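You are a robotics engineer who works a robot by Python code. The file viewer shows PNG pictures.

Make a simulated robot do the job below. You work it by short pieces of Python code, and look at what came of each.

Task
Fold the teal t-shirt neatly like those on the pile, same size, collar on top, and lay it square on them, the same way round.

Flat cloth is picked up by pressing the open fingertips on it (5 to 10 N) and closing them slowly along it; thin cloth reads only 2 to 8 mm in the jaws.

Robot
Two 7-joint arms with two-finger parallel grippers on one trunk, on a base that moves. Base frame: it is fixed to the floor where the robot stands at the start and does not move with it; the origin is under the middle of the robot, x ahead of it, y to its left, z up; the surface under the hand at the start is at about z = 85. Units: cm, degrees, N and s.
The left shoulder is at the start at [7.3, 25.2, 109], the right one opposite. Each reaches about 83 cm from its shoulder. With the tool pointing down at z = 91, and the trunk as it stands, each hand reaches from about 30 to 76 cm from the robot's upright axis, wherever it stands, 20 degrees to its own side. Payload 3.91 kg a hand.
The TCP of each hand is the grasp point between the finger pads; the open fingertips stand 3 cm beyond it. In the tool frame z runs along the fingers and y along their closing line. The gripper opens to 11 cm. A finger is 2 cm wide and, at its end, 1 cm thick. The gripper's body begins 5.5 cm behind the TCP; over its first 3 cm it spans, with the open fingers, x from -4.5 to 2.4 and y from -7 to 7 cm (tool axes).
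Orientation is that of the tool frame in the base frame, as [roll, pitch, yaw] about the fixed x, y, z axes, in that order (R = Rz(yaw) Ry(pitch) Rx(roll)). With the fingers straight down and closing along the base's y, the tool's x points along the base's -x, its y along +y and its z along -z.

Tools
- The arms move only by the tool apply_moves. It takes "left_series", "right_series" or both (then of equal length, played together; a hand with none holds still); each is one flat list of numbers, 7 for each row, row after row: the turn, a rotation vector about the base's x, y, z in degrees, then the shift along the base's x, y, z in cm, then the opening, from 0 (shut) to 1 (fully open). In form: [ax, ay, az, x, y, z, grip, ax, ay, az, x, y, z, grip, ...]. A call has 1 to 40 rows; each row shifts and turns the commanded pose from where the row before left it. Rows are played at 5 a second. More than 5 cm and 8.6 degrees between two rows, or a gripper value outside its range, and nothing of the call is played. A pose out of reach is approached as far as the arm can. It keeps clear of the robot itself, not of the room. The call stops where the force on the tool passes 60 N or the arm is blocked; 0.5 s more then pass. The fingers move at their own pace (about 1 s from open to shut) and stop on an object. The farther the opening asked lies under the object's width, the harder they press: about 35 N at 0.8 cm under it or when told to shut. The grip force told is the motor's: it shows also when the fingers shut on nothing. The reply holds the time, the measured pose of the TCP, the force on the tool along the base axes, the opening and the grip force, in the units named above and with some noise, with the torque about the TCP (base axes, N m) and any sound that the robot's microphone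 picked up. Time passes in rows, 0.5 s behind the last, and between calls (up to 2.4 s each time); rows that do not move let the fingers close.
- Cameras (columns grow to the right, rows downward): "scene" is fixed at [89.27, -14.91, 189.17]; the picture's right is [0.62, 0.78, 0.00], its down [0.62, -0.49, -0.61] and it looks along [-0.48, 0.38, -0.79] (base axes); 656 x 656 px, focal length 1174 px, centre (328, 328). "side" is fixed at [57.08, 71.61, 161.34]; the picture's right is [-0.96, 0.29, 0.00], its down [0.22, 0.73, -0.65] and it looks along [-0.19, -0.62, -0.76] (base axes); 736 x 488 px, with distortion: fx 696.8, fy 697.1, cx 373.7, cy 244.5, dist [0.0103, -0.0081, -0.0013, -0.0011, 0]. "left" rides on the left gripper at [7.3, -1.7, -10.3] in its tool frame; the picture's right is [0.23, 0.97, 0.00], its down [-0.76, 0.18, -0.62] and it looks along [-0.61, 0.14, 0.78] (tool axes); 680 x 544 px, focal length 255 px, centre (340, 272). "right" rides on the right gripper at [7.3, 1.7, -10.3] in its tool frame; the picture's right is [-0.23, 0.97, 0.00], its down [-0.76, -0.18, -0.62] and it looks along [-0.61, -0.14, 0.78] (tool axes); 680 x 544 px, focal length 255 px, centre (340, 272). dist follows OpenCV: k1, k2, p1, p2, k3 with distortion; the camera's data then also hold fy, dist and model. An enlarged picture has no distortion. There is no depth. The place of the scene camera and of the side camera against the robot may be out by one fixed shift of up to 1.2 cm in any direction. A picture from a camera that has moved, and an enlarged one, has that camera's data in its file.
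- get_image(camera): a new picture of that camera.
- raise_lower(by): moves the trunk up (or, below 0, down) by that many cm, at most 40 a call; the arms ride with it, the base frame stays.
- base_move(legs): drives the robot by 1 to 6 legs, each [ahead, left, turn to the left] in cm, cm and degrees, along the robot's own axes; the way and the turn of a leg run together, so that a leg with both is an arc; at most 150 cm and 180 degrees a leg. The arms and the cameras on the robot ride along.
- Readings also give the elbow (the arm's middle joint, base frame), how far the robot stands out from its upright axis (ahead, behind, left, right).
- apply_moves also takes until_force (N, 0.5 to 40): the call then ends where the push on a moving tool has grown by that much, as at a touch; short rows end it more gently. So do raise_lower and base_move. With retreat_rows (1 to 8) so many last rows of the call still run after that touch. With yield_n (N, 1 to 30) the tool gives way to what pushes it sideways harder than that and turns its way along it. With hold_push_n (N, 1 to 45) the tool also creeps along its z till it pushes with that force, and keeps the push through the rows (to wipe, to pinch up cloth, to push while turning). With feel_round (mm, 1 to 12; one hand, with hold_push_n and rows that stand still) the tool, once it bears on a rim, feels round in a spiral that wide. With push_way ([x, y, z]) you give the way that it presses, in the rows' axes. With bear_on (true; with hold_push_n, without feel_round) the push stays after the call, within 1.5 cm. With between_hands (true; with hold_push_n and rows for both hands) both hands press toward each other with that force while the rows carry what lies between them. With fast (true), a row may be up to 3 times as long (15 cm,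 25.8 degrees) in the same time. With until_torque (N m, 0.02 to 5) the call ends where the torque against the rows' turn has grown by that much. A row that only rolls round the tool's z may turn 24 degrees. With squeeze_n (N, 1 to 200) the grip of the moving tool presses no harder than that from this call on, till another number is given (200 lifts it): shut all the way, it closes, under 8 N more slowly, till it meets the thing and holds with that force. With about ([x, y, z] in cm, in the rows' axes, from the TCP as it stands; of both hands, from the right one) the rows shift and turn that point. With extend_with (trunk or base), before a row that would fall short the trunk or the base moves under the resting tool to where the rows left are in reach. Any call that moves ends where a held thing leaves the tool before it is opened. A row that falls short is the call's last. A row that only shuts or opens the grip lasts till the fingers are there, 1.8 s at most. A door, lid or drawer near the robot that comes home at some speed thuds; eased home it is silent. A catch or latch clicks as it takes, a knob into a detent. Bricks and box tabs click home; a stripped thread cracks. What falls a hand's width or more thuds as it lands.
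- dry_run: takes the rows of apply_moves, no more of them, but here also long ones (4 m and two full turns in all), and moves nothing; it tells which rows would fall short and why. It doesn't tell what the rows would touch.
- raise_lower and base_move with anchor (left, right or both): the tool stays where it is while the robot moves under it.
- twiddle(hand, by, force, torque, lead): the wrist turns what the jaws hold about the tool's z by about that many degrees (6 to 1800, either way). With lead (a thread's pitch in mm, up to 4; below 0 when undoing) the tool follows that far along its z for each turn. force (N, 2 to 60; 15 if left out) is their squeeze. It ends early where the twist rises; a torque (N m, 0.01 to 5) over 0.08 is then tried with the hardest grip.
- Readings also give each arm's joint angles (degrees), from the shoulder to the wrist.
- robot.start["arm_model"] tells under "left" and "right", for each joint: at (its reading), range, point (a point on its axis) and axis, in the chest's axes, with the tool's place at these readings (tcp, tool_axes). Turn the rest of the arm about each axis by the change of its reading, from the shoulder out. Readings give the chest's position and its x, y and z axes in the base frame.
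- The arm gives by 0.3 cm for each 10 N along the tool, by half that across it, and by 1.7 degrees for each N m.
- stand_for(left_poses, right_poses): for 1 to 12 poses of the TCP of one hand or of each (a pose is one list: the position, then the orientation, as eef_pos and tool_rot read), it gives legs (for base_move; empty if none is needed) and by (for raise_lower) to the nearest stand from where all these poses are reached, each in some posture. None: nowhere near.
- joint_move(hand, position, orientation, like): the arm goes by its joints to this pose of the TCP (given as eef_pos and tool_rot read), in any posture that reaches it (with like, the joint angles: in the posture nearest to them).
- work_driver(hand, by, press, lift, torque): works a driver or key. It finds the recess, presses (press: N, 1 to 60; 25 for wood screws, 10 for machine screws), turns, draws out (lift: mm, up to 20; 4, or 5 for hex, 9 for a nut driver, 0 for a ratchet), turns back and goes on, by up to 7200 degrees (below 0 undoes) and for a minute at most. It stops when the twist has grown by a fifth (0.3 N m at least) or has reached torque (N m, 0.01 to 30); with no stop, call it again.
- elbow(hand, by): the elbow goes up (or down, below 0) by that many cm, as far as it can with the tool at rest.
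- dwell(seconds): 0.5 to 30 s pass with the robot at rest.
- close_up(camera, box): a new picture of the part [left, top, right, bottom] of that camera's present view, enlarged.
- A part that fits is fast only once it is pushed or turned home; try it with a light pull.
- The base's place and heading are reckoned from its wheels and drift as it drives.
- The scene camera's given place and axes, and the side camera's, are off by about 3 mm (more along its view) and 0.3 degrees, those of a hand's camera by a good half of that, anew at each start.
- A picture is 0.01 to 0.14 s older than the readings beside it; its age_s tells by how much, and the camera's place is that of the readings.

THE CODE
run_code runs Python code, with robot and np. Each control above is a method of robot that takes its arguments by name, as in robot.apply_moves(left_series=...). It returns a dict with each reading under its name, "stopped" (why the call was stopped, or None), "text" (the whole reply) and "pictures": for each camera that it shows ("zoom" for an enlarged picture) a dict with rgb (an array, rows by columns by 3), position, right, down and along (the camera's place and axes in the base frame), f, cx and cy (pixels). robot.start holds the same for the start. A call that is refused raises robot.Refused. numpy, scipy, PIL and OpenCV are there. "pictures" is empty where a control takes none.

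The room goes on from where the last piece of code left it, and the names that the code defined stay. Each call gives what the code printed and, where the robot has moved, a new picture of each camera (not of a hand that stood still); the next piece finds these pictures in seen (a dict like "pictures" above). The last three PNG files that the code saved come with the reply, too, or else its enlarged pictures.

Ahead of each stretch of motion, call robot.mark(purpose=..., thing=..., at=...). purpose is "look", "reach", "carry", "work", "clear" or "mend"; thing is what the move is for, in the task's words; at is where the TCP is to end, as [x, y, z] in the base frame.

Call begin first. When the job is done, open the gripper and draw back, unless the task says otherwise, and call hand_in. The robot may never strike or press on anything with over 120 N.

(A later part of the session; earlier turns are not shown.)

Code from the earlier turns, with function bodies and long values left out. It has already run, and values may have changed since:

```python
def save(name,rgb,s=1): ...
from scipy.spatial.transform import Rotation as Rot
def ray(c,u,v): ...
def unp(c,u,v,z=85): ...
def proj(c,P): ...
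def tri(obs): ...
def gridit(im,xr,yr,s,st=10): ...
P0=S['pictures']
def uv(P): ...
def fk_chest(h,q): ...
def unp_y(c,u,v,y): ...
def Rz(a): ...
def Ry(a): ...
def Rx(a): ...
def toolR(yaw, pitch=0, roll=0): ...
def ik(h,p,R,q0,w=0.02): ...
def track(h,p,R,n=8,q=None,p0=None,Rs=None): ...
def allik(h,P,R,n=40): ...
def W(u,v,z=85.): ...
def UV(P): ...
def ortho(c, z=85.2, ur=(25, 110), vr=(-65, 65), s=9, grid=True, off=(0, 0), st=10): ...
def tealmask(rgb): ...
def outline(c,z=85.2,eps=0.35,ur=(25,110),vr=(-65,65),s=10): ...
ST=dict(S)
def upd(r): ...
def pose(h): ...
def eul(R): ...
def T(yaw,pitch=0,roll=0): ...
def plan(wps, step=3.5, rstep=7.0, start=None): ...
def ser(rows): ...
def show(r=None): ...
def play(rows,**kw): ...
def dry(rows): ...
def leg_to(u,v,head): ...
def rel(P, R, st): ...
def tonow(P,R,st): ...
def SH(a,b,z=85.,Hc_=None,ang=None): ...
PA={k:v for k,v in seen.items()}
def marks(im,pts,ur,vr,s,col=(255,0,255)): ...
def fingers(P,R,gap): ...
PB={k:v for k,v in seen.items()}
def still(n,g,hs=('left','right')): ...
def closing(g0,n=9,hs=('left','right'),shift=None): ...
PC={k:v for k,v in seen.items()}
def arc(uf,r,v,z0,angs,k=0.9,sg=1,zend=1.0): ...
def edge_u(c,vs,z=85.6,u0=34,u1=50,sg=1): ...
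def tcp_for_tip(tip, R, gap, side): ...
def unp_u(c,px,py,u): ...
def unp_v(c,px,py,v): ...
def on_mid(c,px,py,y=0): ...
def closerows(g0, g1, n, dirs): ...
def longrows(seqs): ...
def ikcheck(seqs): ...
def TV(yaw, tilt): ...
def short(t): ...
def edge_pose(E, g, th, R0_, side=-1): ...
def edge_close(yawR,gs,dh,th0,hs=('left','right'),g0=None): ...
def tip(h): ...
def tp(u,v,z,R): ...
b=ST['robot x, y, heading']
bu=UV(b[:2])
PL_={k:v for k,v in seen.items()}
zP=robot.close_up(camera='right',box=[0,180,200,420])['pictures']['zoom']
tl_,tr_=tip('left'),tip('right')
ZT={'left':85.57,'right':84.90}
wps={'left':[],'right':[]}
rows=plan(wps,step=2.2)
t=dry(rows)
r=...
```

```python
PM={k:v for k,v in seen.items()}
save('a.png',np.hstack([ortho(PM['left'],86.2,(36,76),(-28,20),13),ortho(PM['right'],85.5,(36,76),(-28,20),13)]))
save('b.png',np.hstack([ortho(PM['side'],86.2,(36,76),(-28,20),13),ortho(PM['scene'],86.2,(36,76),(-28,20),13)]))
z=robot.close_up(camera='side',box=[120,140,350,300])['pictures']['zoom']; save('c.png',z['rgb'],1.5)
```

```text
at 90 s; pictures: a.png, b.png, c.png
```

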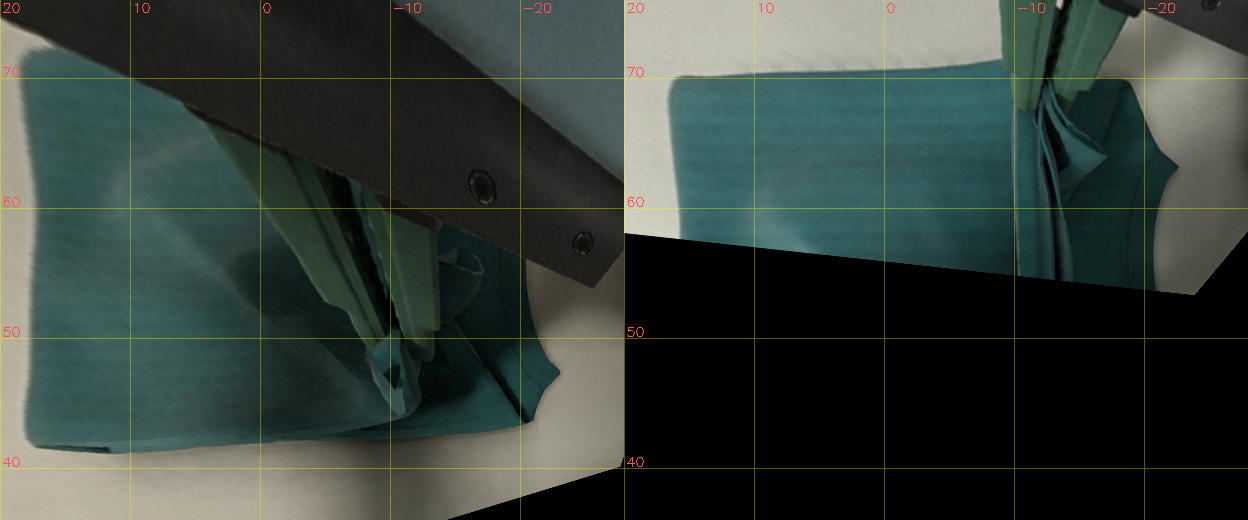

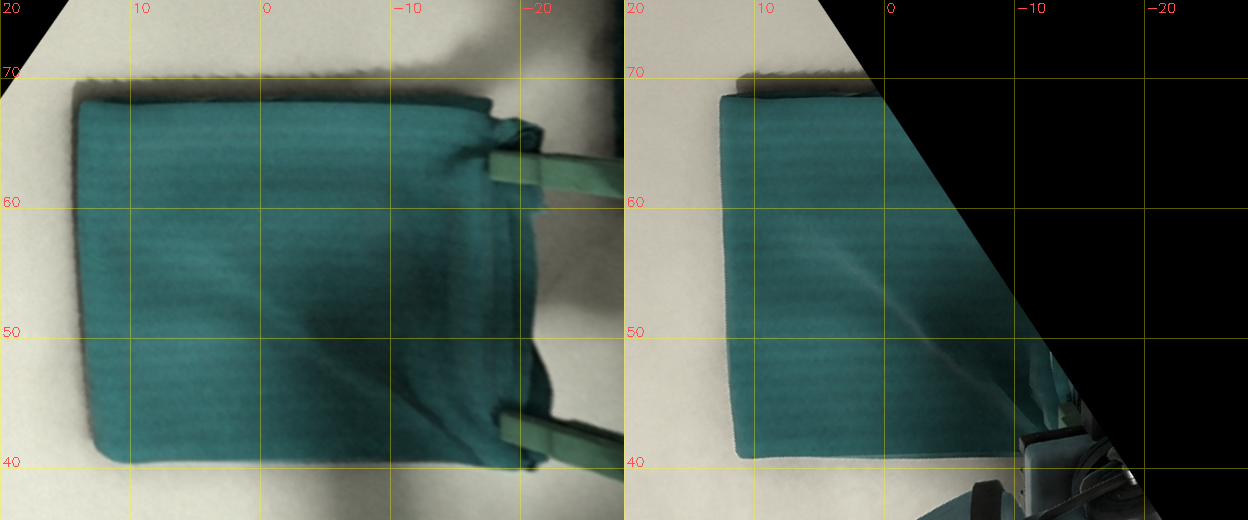

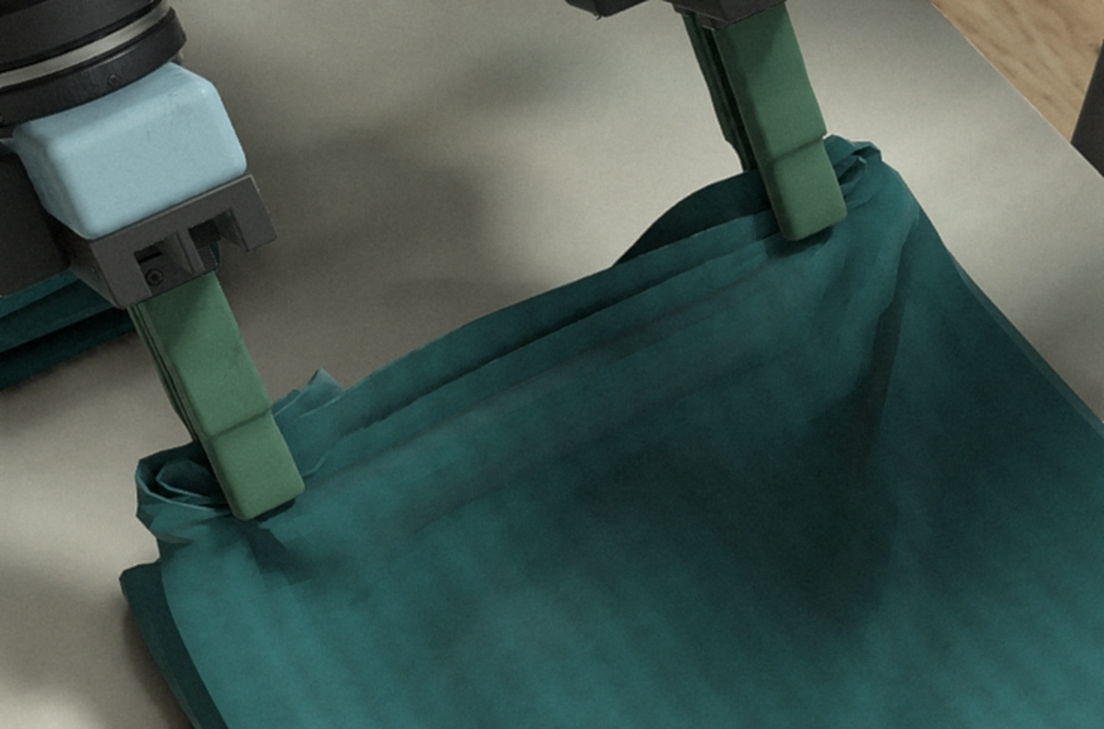

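```python
tl_,tr_=tip('left'),tip('right'); print(tl_,tr_)
R=TV(2,29)
rows=plan({'left':[(tp(46.3,-16.5,ZT['left']+3.9,R),R,0)],'right':[(tp(65.5,-15.7,ZT['right']+3.9,R),R,0)]},step=1.2)
for h in rows: rows[h]=np.vstack([rows[h],[0,0,0,0,0,0,0.27]])
print(dry(rows)); r=play(rows); show(r)
R=TV(2,24)
rows=plan({'left':[(tp(46.3,-18.2,ZT['left']+5.3,TV(2,27)),TV(2,27),0.3),(tp(46,-19.3,ZT['left']+7.5,TV(2,18)),TV(2,18),0.4)],'right':[(tp(65.5,-17.4,ZT['right']+5.3,TV(2,27)),TV(2,27),0.3),(tp(65.8,-18.5,ZT['right']+7.5,TV(2,18)),TV(2,18),0.4)]},step=1.8)
t=dry(rows); print(t)
robot.mark(purpose='clear',thing='teal t-shirt',at=[float(x) for x in tp(46,-19.3,ZT['left']+7.5,TV(2,18))])
if 'short' not in t: r=play(rows); show(r)
```

```text
[ 46.0797384  -15.09252833  91.96724098] [ 65.1686942  -14.47464592  91.27493747]
every row is in reach
left uvz [ 46.3  -17.84  92.09] rot [150.9, 0.9, -160.0] F [-1.6, -0.4, -0.4] gap 2.96 gf 0.0 q [ 136.  -11. -104.   96.   96. -100.   75.] elbow [ 35.   0. 118.]
right uvz [ 65.62 -17.19  91.46] rot [151.0, 0.9, -160.3] F [-0.1, -0.4, 0.2] gap 2.92 gf 0.1 q [110.  44. -79. 102. -95.  67. -95.] elbow [ 61. -57. 105.]
t 91.2 base uv [  9.8 -33.1] head 30.1 chest [23.11, -24.53, 110.42] [60.0, 30.0, 32.0, 53.0]
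every row is in reach
left uvz [ 45.96 -20.26  95.9 ] rot [162.2, 0.7, -160.3] F [-1.0, 0.2, 0.3] gap 4.45 gf 0.0 q [135.  -7. -95.  98.  99. -99.  74.] elbow [ 34.   2. 118.]
right uvz [ 65.73 -19.43  95.25] rot [161.8, 0.7, -159.7] F [-0.3, -0.2, 0.1] gap 4.42 gf 0.1 q [117.  42. -79. 100. -90.  81. -94.] elbow [ 62. -56. 109.]
t 92.3 base uv [  9.8 -33.1] head 30.1 chest [23.09, -24.56, 110.48] [59.0, 30.0, 31.0, 52.0]
at 92 s; pictures: scene, right, left, side
```

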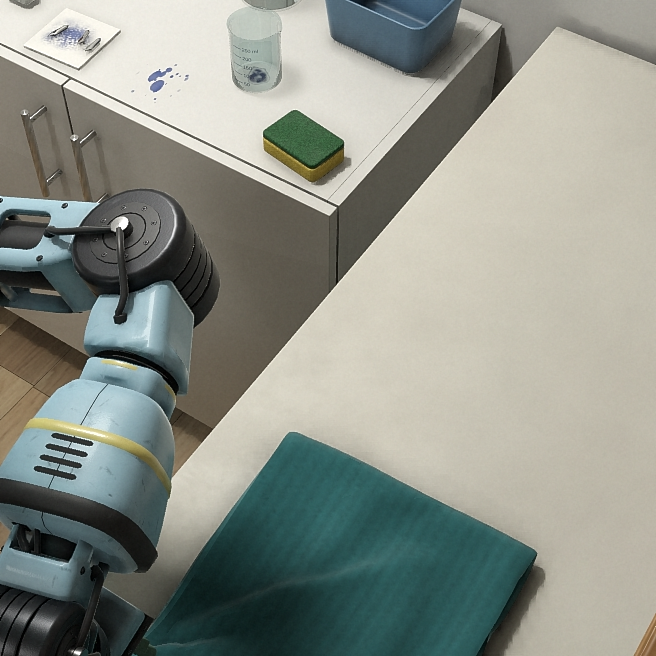

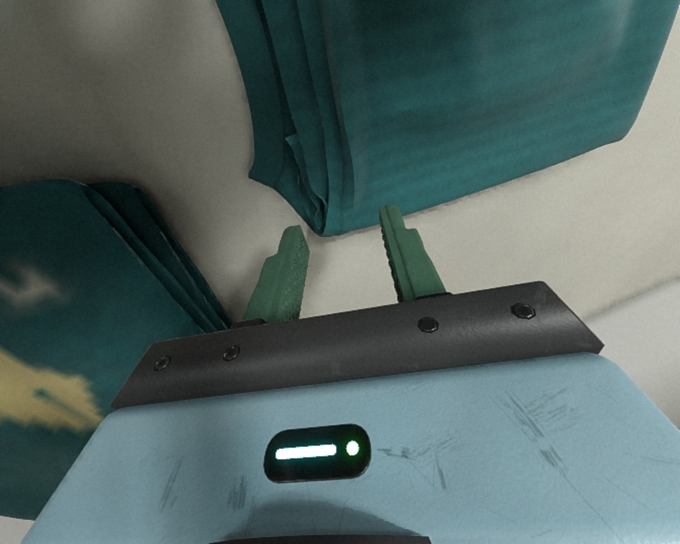

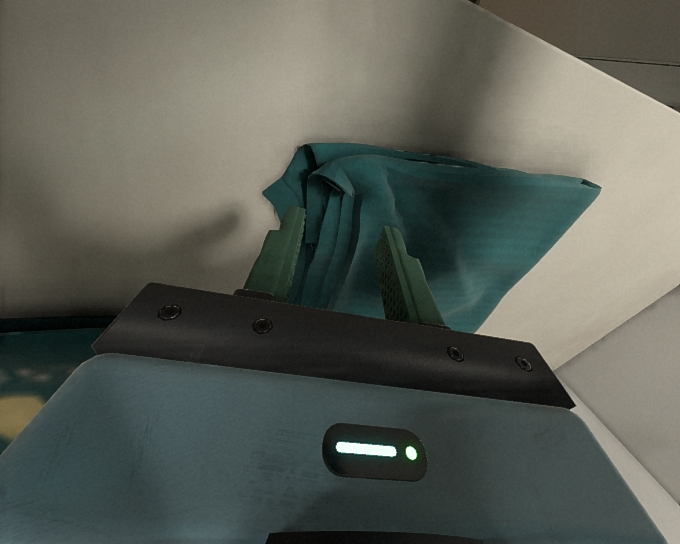

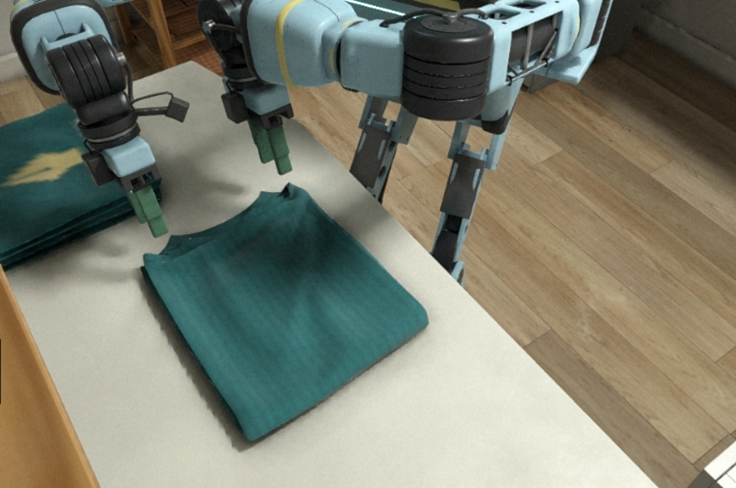

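```python
PN={k:v for k,v in seen.items()}
br=lambda im,k=1.6: np.clip(im.astype(float)*k,0,255)
zl=robot.close_up(camera='left',box=[230,110,430,310])['pictures']['zoom']; zr_=robot.close_up(camera='right',box=[200,40,440,260])['pictures']['zoom']
save('a.png',br(np.hstack([zl['rgb'],zr_['rgb']])))
save('b.png',br(np.hstack([ortho(zl,86.4,(38,60),(-26,-8),30,st=2),ortho(zr_,85.7,(50,72),(-26,-8),30,st=2)])))
zS=robot.close_up(camera='side',box=[125,165,335,300])['pictures']['zoom']; save('c.png',br(zS['rgb'],1.3),1.6)
```

```text
at 92 s; pictures: a.png, b.png, c.png
```

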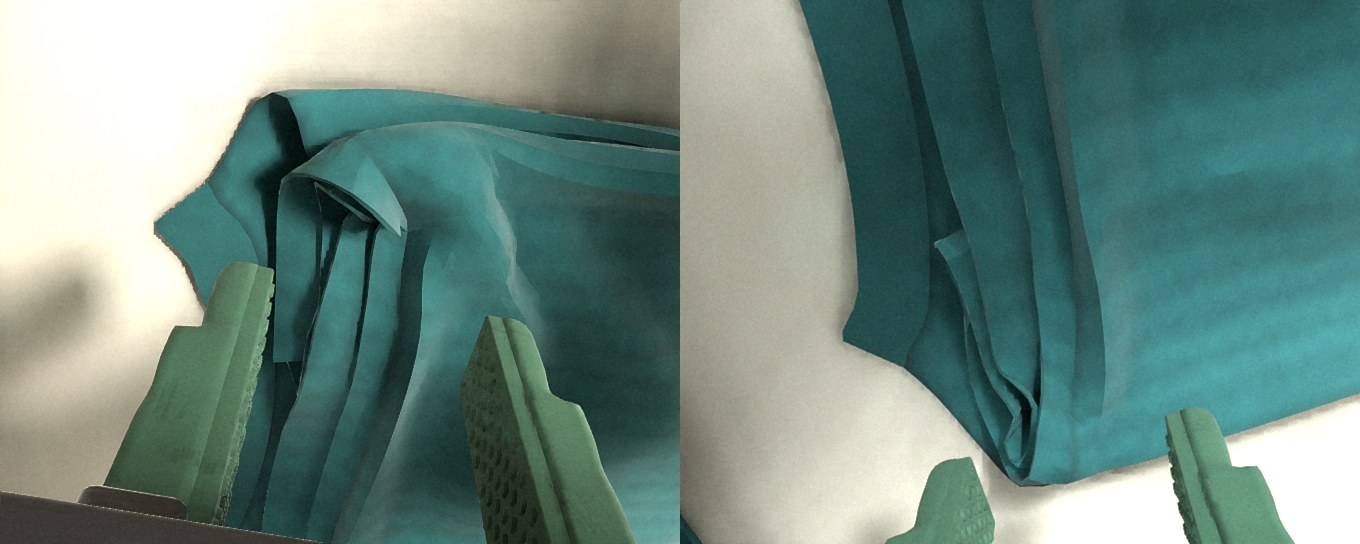

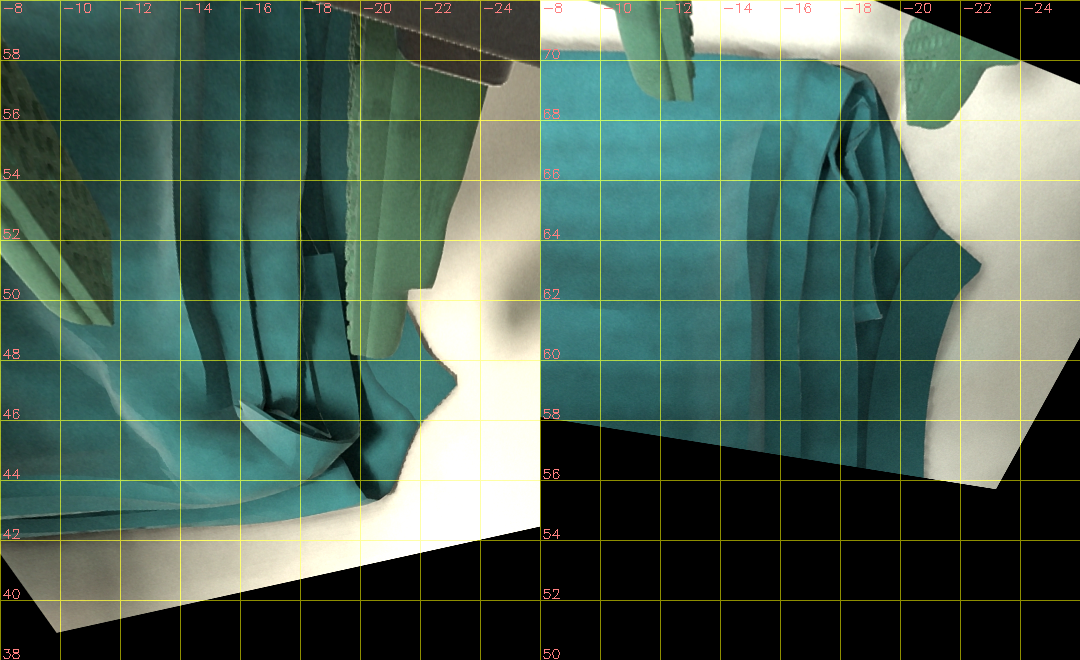

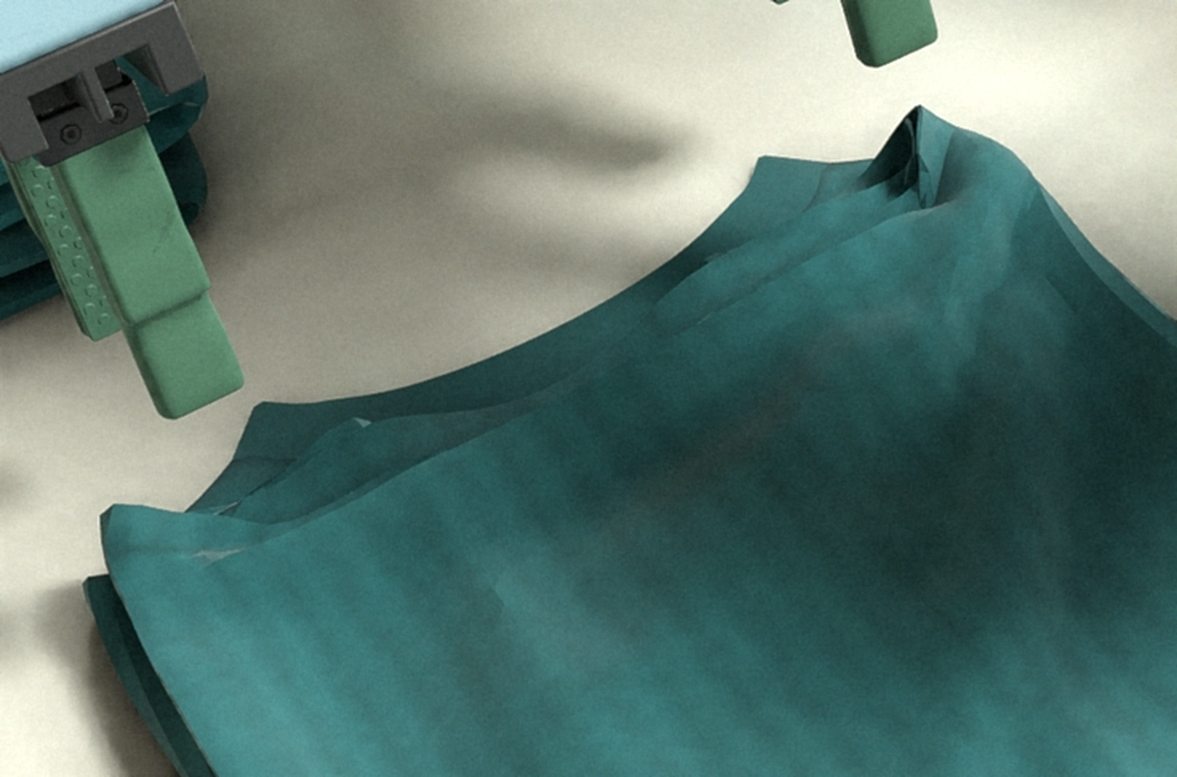

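```python
X,e=tri([(P0['right'],268,195),(PA['right'],210,190)]); print('table leg foot',np.round(UV(X),1),e)
print('leg top',[unp_u(PA['right'],137,253,u) for u in (44,46,48)],unp_u(P0['right'],250,220,47))
def inrobot(X,b): return np.round(Rz(-b[2])@(X-np.r_[b[:2],0]),1)
b1=[-10.85,4.34,20.3]
for nm,obs in [('R knee front',[(PB['right'],190,85),(PA['left'],176,213),(PB['left'],163,232)]),('R knee front2',[(PB['right'],190,85),(PC['right'],261,130)]),('R knee outer',[(PB['right'],170,114),(PC['right'],245,157)]),('R toe',[(PB['right'],233,97),(PC['right'],278,122)])]:
    X,e=tri(obs); print(nm,inrobot(X,b1),e)
# the pile in the hands' frames
save('a.png',br(np.hstack([ortho(PN['right'],88.8,(54,100),(-62,-22),14,st=5),ortho(PN['left'],89.4,(54,100),(-62,-22),14,st=5)])))
```

```text
table leg foot [ 47.6 -58.   -3.2] [0.07, 0.07]
leg top [array([ 44. , -53.4,  59.4]), array([ 46. , -57.8,  55.2]), array([ 48. , -62.2,  51.1])] [ 47.  -60.2  23.2]
R knee front [ 15.9 -11.1  44.1] [0.76, 0.92, 0.72]
R knee front2 [ 15.7 -11.9  43. ] [0.8, 0.8]
R knee outer [ 10.7 -15.8  45.4] [0.23, 0.23]
R toe [  8.2 -15.8  -2.2] [0.19, 0.19]
at 92 s; pictures: a.png
```

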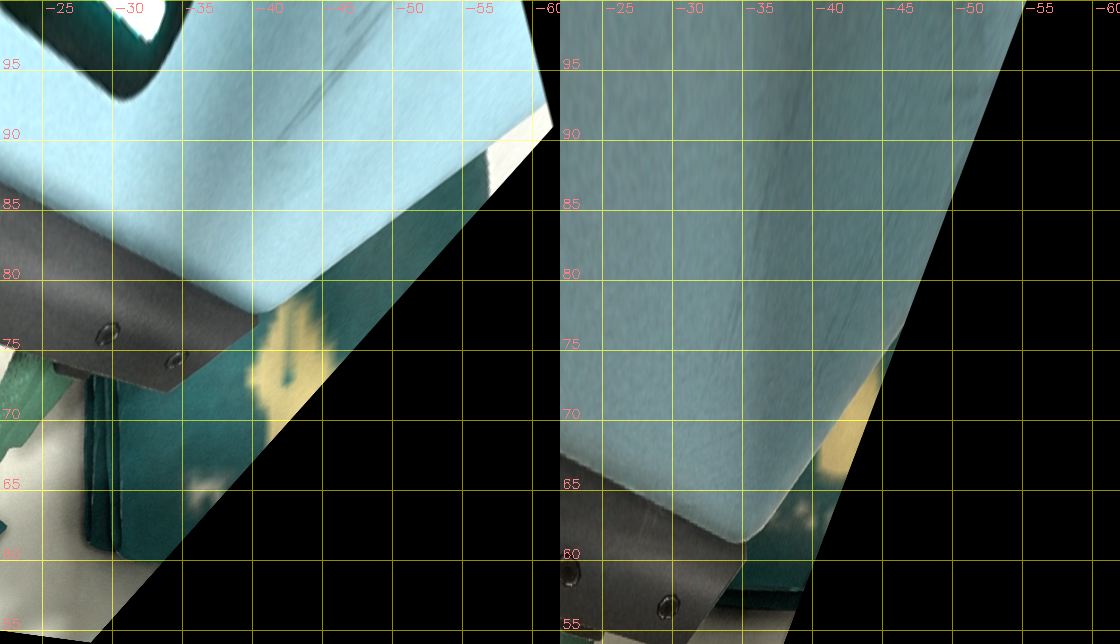

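```python
b=ST['robot x, y, heading']; sb=(*UV(b[:2]),b[2]-18)
def TP(yaw,tilt):  # closing across the cloth; fingers lean toward the tool's +y side (the tail at pick-up) by tilt
    return T(yaw,0,tilt)
print(np.round(TP(2,20)-TV(2,20),3).max(),UV(TP(-90,20)[:,2]))
def pair(cu,cv,z,yaw,tilt,half=8.75):
    R=TP(yaw,tilt); d=np.array([np.cos(np.radians(yaw)),np.sin(np.radians(yaw))])*half
    return (tp(cu-d[0],cv-d[1],z+0.33,R),R),(tp(cu+d[0],cv+d[1],z-0.33,R),R)
for scu,sdu in ((12,24.5),(14,24.5)):
    sc_=(scu,-42.5,0); sd_=(sdu,-42.5,0)
    c=np.array(sb[:2])+(Rz(sb[2])@[58.5-scu,-1.35,0])[:2]
    path=[(56.5,-16.3,86.2,0,8,sb),(56.5,-16.3,86.2,0,20,sb),(55,-10,108,0,22,sb),(53,-10,117,-25,25,sb),(c[0],c[1],122,-60,28,sb),
          (58.5,-43.85,122,-90,28,sc_),(68,-43.85,113.8,-90,28,sc_),(75,-43.85,108.8,-90,28,sc_),(75,-43.85,108.8,-90,28,sd_),(80.5,-43.85,103.8,-90,20,sd_),(85,-43.85,98.8,-90,8,sd_),(89.6,-43.85,92.5,-90,-6,sd_)]
    seqs={'left':[],'right':[]}
    for *a,st in path:
        l,r_=pair(*a); seqs['left'].append((*l,st)); seqs['right'].append((*r_,st))
    if scu==12: ikcheck(seqs)
    print(short(dry(longrows(seqs))))
```

```text
0.012 [ 3.42020143e-01  2.77555756e-17 -9.39692621e-01]
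l [ 47.7 -16.7  89.5] rel [41. -5. 90.] [127.   2. -98. 100.  92. -89.  67.] 0.0 elbow [ 33.   7. 113.]
l [ 47.7 -17.3  89.3] rel [41. -5. 89.] [ 130.   -6. -102.   96.   92.  -95.   70.] 0.0 elbow [ 35.   3. 114.]
l [ 46.2 -11.1 111.1] rel [ 43.   1. 111.] [ 149.    5.  -86.   93.  107. -113.   57.] 0.0 elbow [ 29.   7. 125.]
l [ 44.5  -7.5 120. ] rel [ 43.   5. 120.] [ 157.   13.  -81.   95.  105. -115.   27.] 0.0 elbow [ 24.  10. 129.]
l [ 45.1  -4.1 125. ] rel [ 45.   7. 125.] [ 155.   22.  -72.   96.   99. -109.  -13.] 0.0 elbow [ 21.  14. 128.]
l [ 57.1 -35.1 125. ] rel [ 45.   7. 125.] [ 155.   22.  -72.   96.   99. -109.  -13.] 0.0 elbow [ 45.  -8. 128.]
l [ 66.6 -35.1 116.8] rel [ 55.   7. 117.] [145.  22. -80.  92.  87. -99. -21.] 0.0 elbow [ 48.  -8. 123.]
l [ 73.6 -35.1 111.8] rel [ 62.   7. 112.] [140.  19. -84.  81.  81. -92. -28.] 0.0 elbow [ 50.  -9. 120.]
l [ 73.6 -35.1 111.8] rel [ 49.   7. 112.] [143.  26. -80. 109.  87. -98.  -8.] 0.0 elbow [ 60.  -5. 121.]
l [ 79.5 -35.1 106.9] rel [ 55.   7. 107.] [137.  23. -84.  95.  87. -95. -18.] 0.0 elbow [ 62.  -7. 118.]
l [ 84.6 -35.1 102.1] rel [ 60.   7. 102.] [131.  17. -85.  75.  91. -96. -32.] 0.0 elbow [ 64. -11. 115.]
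l [ 89.9 -35.1  95.8] rel [65.  7. 96.] [ 125.   -0.  -87.   34.   94. -100.  -55.] 0.0 elbow [ 65. -20. 112.]
r [ 65.2 -16.7  88.8] rel [ 56. -14.  89.] [116.  33. -85.  93. -94.  84. -90.] 0.0 elbow [ 62. -50. 107.]
r [ 65.2 -17.3  88.7] rel [ 56. -14.  89.] [111.  40. -82. 100. -96.  73. -91.] 0.0 elbow [ 62. -54. 105.]
r [ 63.7 -11.1 110.5] rel [ 58.  -8. 110.] [132.  26. -73.  84. -82.  91. -89.] 0.0 elbow [ 61. -46. 116.]
r [ 60.4 -14.8 119.4] rel [ 53. -10. 119.] [143.  29. -72.  91. -82.  96. -58.] 0.0 elbow [ 60. -49. 122.]
r [ 53.9 -19.3 124.3] rel [ 45. -10. 124.] [156.  27. -74. 100. -79. 108. -14.] 0.0 elbow [ 56. -50. 128.]
r [ 57.1 -52.6 124.3] rel [ 45. -10. 124.] [156.  27. -74. 100. -79. 108. -14.] 0.0 elbow [ 44. -80. 128.]
r [ 66.6 -52.6 116.1] rel [ 55. -10. 116.] [146.  26. -81.  95. -92.  98. -22.] 0.0 elbow [ 47. -80. 123.]
r [ 73.6 -52.6 111.1] rel [ 62. -10. 111.] [140.  23. -86.  84. -98.  90. -29.] 0.0 elbow [ 49. -78. 120.]
r [ 73.6 -52.6 111.1] rel [ 49. -10. 111.] [144.  31. -82. 112. -92.  96.  -9.] 0.0 elbow [ 59. -82. 121.]
r [ 79.5 -52.6 106.3] rel [ 55. -10. 106.] [137.  28. -86.  98. -92.  93. -20.] 0.0 elbow [ 61. -81. 118.]
r [ 84.6 -52.6 101.4] rel [ 60. -10. 101.] [132.  21. -87.  78. -88.  94. -33.] 0.0 elbow [ 63. -77. 115.]
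r [ 89.9 -52.6  95.2] rel [ 65. -10.  95.] [125.   5. -89.  40. -84.  99. -55.] 0.0 elbow [ 65. -68. 112.]
every row is in reach
right hand would fall short: row 5, 6 (row 5: the arm would meet the robot's body; short by 1.8 cm and 6.0 degrees; another posture of the arm reaches the last pose; with
at 92 s; pictures: scene, side
```

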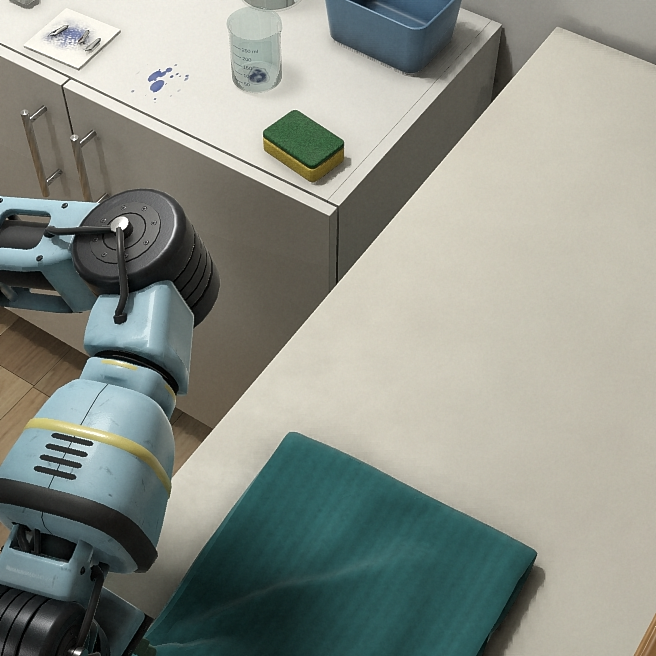

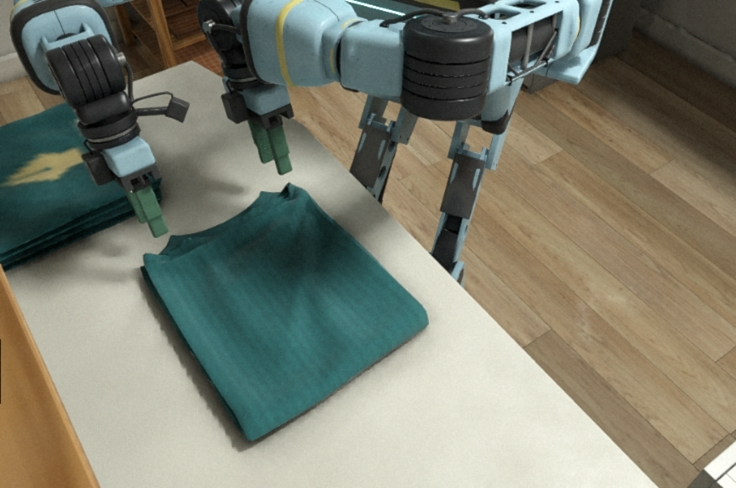

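```python
G0={'left':7.7,'right':6.3}
E5={'left':(47.4,-16.0),'right':(65.4,-15.8)}
robot.mark(purpose='reach',thing='folded teal t-shirt, both shoulders',at=[float(x) for x in W(47.4,-20,89.3)])
wps={}
for h in E5:
    wps[h]=[(*edge_pose(W(*E5[h],ZT[h]+dz),G0[h],th,T(2),side=1),G0[h]/11) for dz,th in ((4.2,7),(1.7,4.5))]
rows=plan(wps,step=1.6,rstep=5); t=dry(rows); print(len(rows['left']),t)
def inner(h,side=1):
    p,R=pose(h); return UV(p+R@[0,side*ST[h+'_finger_gap']/2,3])
if 'short' not in t:
    r=play(rows); show(r); m0={h:np.array(ST[h+'_moment']) for h in E5}; f0={h:np.array(ST[h+'_wrist_force']) for h in E5}
    gg={h:G0[h]/11 for h in G0}
    r=play(still(8,gg),hold_push_n=6); show(r)
    for h in E5: print(h,'inner',np.round(inner(h),2),'stack',round(inner(h)[2]-ZT[h],2),'outer',np.round(inner(h,-1),2),'M',np.round(UV(np.array(ST[h+'_moment'])-m0[h]),3))
    robot.close_up(camera='left',box=[220,130,470,310]); robot.close_up(camera='right',box=[220,130,470,310])
```

```text
4 every row is in reach
left uvz [ 47.55 -20.11  89.92] rot [175.2, 0.0, -159.8] F [0.0, -0.2, 0.2] gap 7.75 gf 0.0 q [126.  -1. -96.  98.  93. -88.  71.] elbow [ 34.   6. 112.]
right uvz [ 65.52 -19.18  89.36] rot [175.7, 0.1, -160.1] F [-0.3, 0.1, 0.4] gap 6.32 gf 0.1 q [117.  35. -88.  94. -92.  87. -93.] elbow [ 62. -51. 108.]
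t 93.5 base uv [  9.8 -33.1] head 30.1 chest [23.14, -24.55, 110.29] [60.0, 30.0, 31.0, 48.0]
left uvz [ 47.58 -20.06  88.96] rot [174.9, 0.1, -159.8] F [0.1, 0.0, 4.3] gap 7.75 gf 0.2 q [125.  -1. -97.  98.  92. -87.  71.] elbow [ 34.   6. 112.]
right uvz [ 65.55 -19.11  88.33] rot [175.3, 0.2, -160.2] F [0.8, -0.5, 6.1] gap 6.32 gf 0.1 q [116.  35. -88.  94. -93.  85. -93.] elbow [ 62. -51. 107.]
t 95.4 base uv [  9.8 -33.1] head 30.1 chest [23.1, -24.58, 110.29] [60.0, 30.0, 31.0, 48.0]
left inner [ 47.42 -15.94  86.32] stack 0.75 outer [ 47.72 -23.65  85.63] M [ 0.187 -0.008 -0.01 ]
right inner [ 65.46 -15.72  85.6 ] stack 0.7 outer [ 65.65 -22.01  85.08] M [ 0.19   0.001 -0.03 ]
at 96 s; pictures: scene, right, left, side, 162_zoom.png, 163_zoom.png
```

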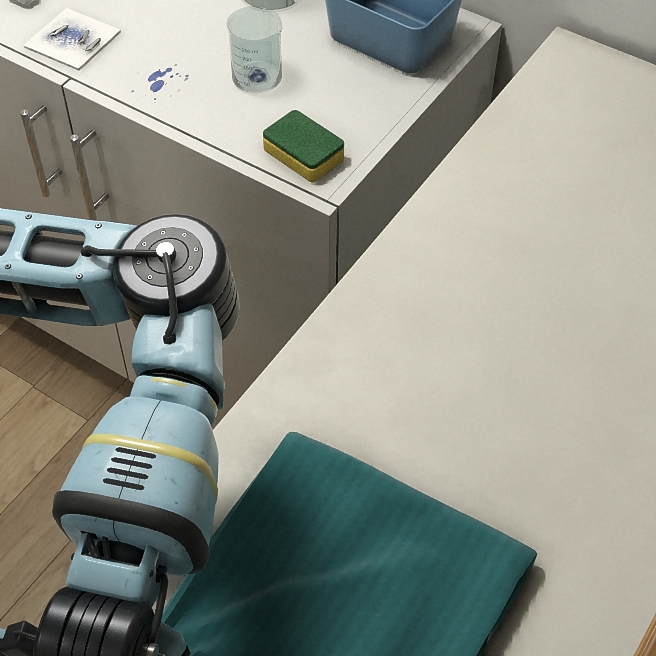

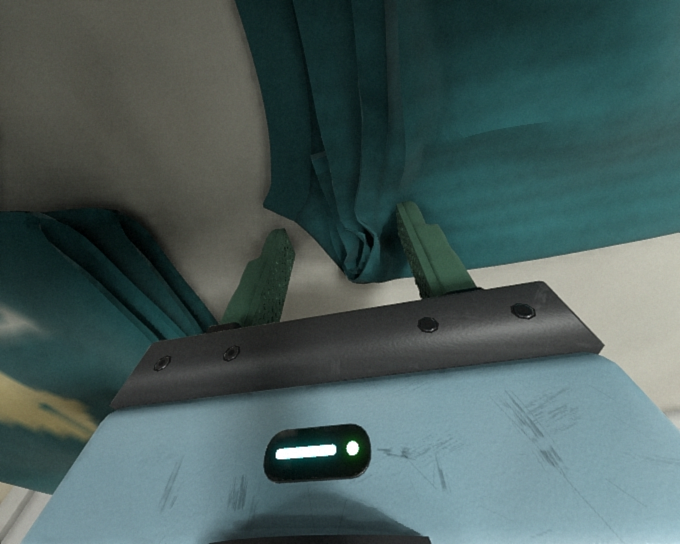

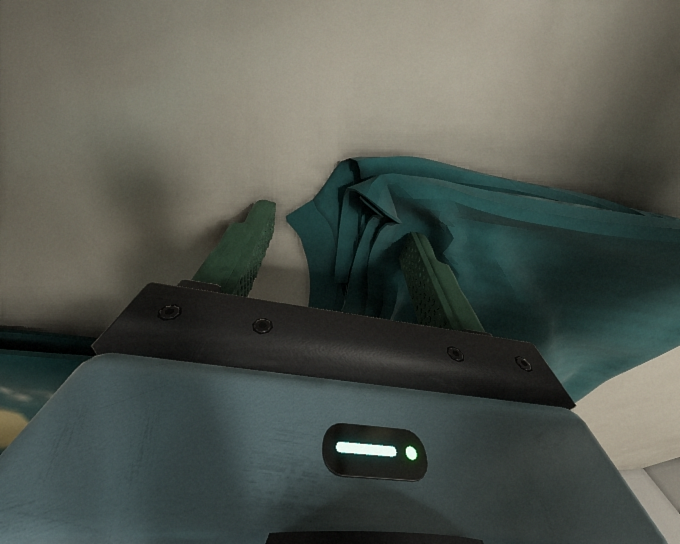

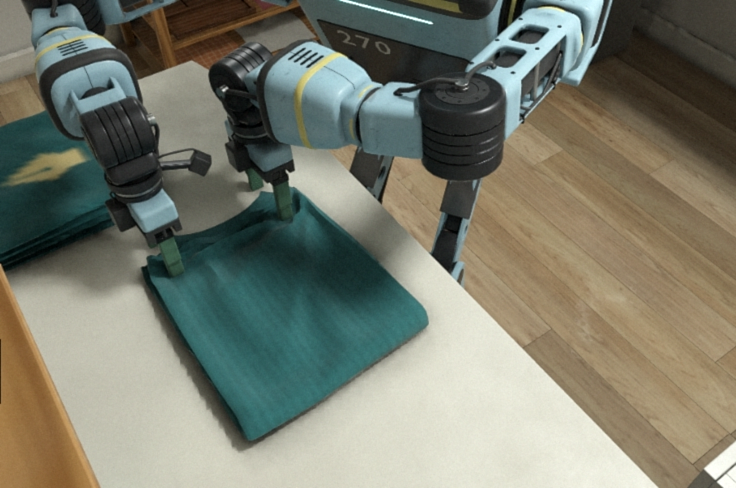

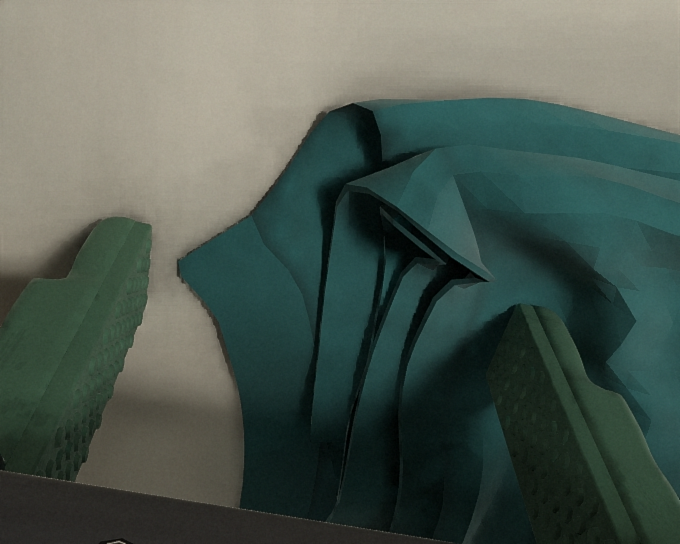

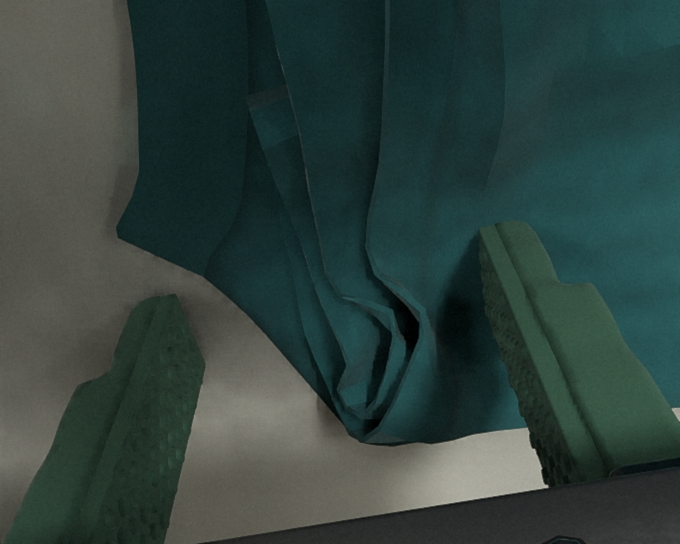

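```python
def edge_close2(h,gs,dh,g0,th0,cap=20):
    seq=[edge_pose(np.zeros(3),g0,th0,T(2),side=1)]; ths=[]
    for g in gs:
        th=min(cap,np.degrees(np.arcsin(min(0.9,dh/(g+0.3))))); ths.append(th); seq.append(edge_pose(np.zeros(3),g,th,T(2),side=1))
    return np.array([[*np.degrees(Rot.from_matrix(Rb@Ra.T).as_rotvec()),*(p1-p0),g/11] for (p0,Ra),(p1,Rb),g in zip(seq[:-1],seq[1:],gs)]),ths[-1]
DH={'left':0.74,'right':0.70}; TH0={'left':4.9,'right':4.6}; rows={}; THn={}
for h in E5:
    gs=np.r_[G0[h],np.linspace(G0[h],2.4,12)[1:]]
    rows[h],THn[h]=edge_close2(h,gs,DH[h],G0[h],TH0[h])
print(THn,dry(rows))
r=play(rows,hold_push_n=7); show(r)
for h in E5: print(h,'inner',np.round(inner(h),2),'outer',np.round(inner(h,-1),2),'M',np.round(UV(np.array(ST[h+'_moment'])-m0[h]),3))
zl=robot.close_up(camera='left',box=[250,130,450,310])['pictures']['zoom']; zr_=robot.close_up(camera='right',box=[240,130,440,310])['pictures']['zoom']
save('a.png',br(np.hstack([zl['rgb'],zr_['rgb']])))
zS=robot.close_up(camera='side',box=[125,165,335,300])['pictures']['zoom']; save('c.png',br(zS['rgb'],1.3),1.6)
```

```text
{'left': np.float64(15.906842630665057), 'right': np.float64(15.026113759119458)} every row is in reach
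left uvz [ 47.47 -18.13  88.93] rot [164.4, 0.0, -160.0] F [-1.3, -0.9, 7.7] gap 2.35 gf 0.3 q [ 128.   -4. -100.   97.   91.  -94.   72.] elbow [ 34.   4. 113.]
right uvz [ 65.46 -17.78  88.28] rot [165.3, 0.0, -160.2] F [0.4, -4.2, 7.2] gap 2.38 gf 1.9 q [113.  38. -85.  96. -94.  77. -94.] elbow [ 62. -53. 106.]
t 98.3 base uv [  9.8 -33.1] head 30.1 chest [23.1, -24.69, 110.28] [60.0, 30.0, 31.0, 50.0]
left inner [ 47.4  -16.19  86.36] outer [ 47.48 -18.45  85.72] M [-0.031 -0.063 -0.07 ]
right inner [ 65.4  -15.87  85.68] outer [ 65.47 -18.17  85.08] M [-0.123 -0.023 -0.06 ]
at 98 s; pictures: scene, right, left, side, a.png, c.png
```

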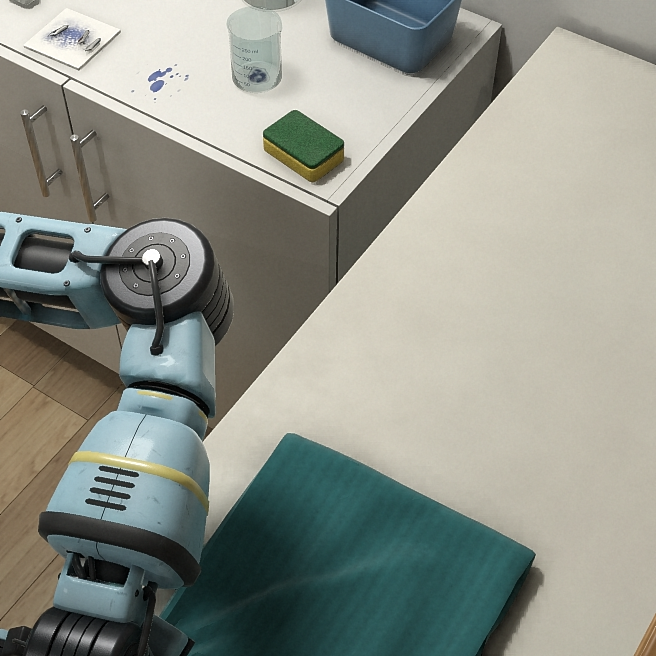

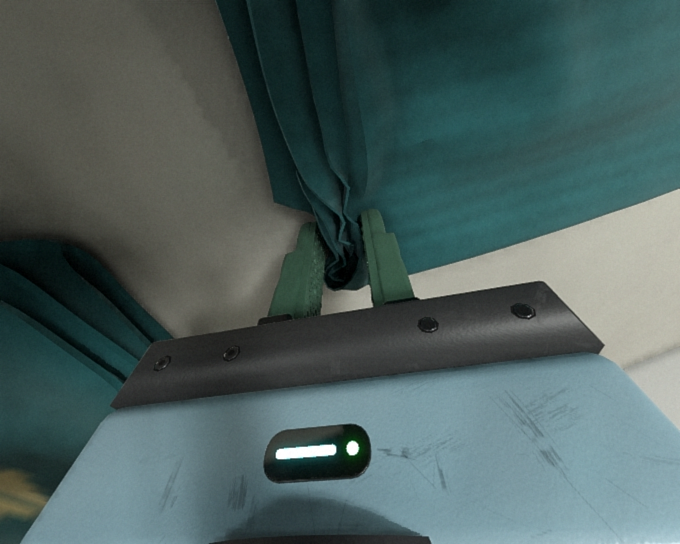

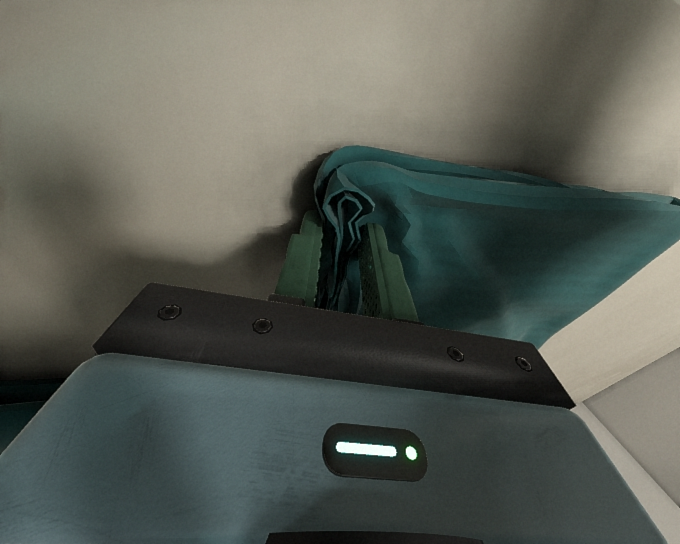

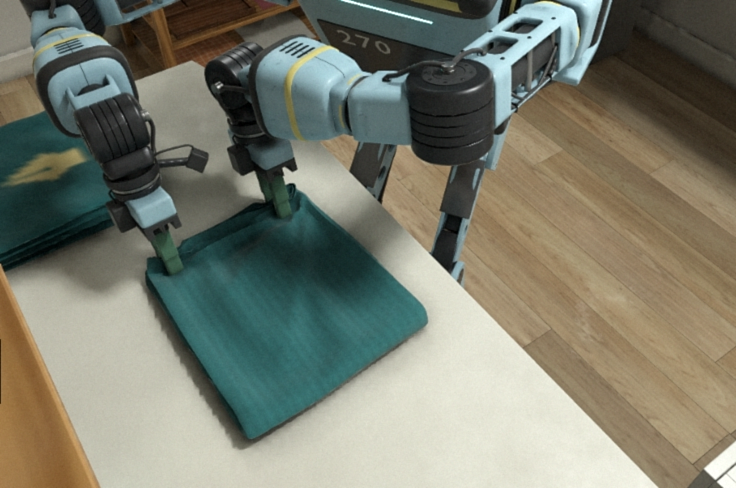

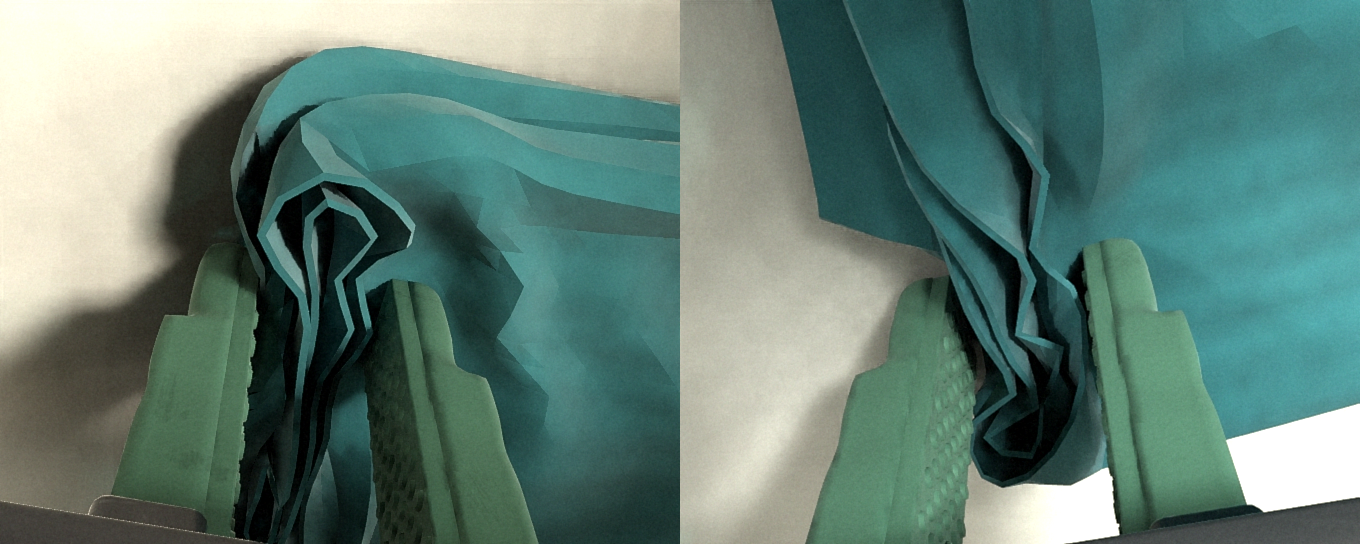

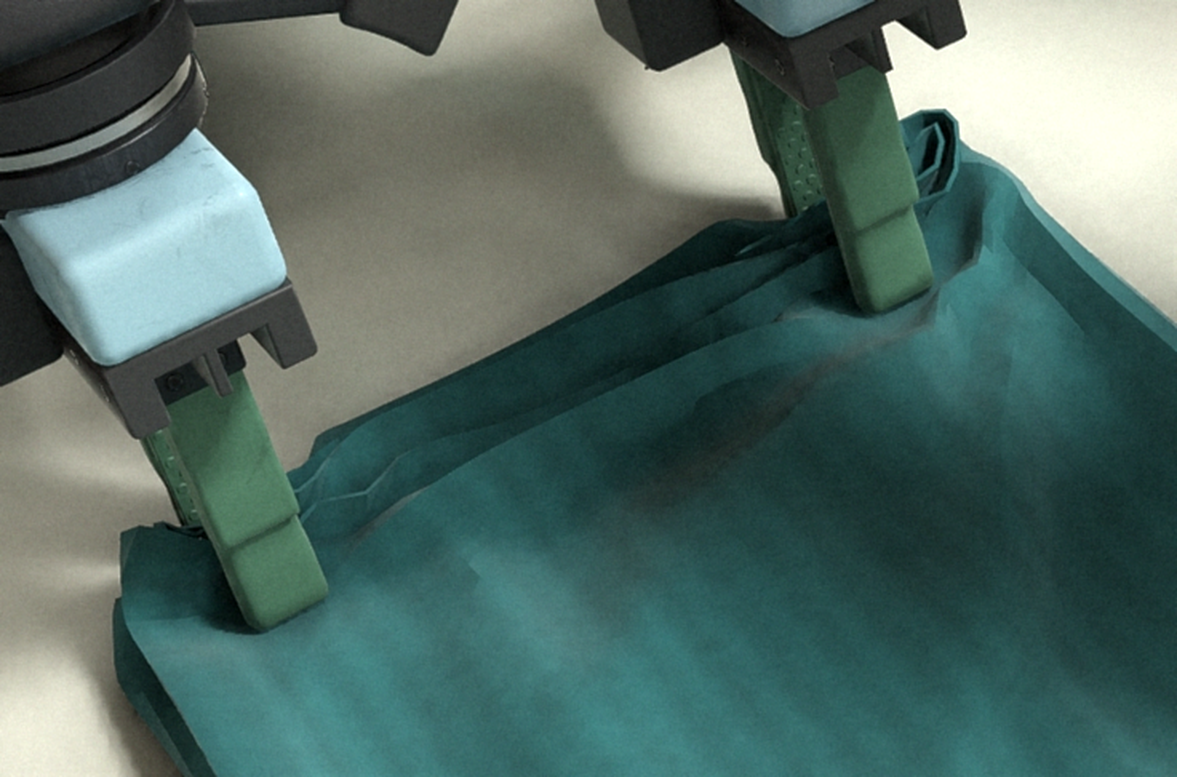

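```python
rows={}
for h in E5:
    a,th=edge_close2(h,[2.0,1.6,1.1],DH[h],2.4,THn[h]); a[-1,6]=0; rows[h]=np.vstack([a,np.zeros((3,7))])
r=play(rows,hold_push_n=7); show(r)
TIP0={h:tip(h) for h in E5}; print(TIP0)
robot.mark(purpose='carry',thing='folded teal t-shirt onto the pile',at=[float(x) for x in W(89.6,-35.1,95.5)])
R=TV(2,21)
rows=plan({h:[(tp(TIP0[h][0],TIP0[h][1]+1.8,TIP0[h][2]+6,R),R,0)] for h in E5},step=1.5)
r=play(rows); show(r)
zl=robot.close_up(camera='left',box=[230,100,470,310])['pictures']['zoom']; zr_=robot.close_up(camera='right',box=[210,60,470,310])['pictures']['zoom']
save('a.png',br(np.hstack([zl['rgb'],zr_['rgb']])))
```

```text
left uvz [ 47.53 -17.62  89.3 ] rot [160.0, 0.3, -159.7] F [0.1, -0.5, 9.2] gap 0.82 gf 34.9 q [ 129.   -6. -101.   96.   91.  -96.   72.] elbow [ 35.   3. 114.]
right uvz [ 65.46 -17.25  88.31] rot [160.1, -0.1, -160.0] F [0.0, -2.6, 6.0] gap 0.68 gf 30.8 q [111.  40. -83.  98. -95.  72. -94.] elbow [ 62. -54. 105.]
t 99.7 base uv [  9.8 -33.1] head 30.1 chest [23.08, -24.6, 110.3] [60.0, 30.0, 31.0, 51.0]
{'left': array([ 47.50491843, -16.59457155,  86.48096078]), 'right': array([ 65.42179729, -16.23307798,  85.48913992])}
left uvz [ 47.44 -15.82  95.04] rot [159.0, 0.5, -160.4] F [-0.5, -0.4, -0.5] gap 0.75 gf 33.1 q [ 134.   -2.  -96.   98.   95. -101.   70.] elbow [ 33.   5. 117.]
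right uvz [ 65.38 -15.4   93.93] rot [159.3, 0.7, -160.4] F [-0.8, -0.5, 0.0] gap 0.65 gf 29.0 q [116.  37. -80.  97. -92.  77. -92.] elbow [ 62. -52. 108.]
t 101.2 base uv [  9.8 -33.1] head 30.1 chest [23.11, -24.53, 110.29] [61.0, 30.0, 31.0, 50.0]
at 101 s; pictures: scene, right, left, side, a.png
```

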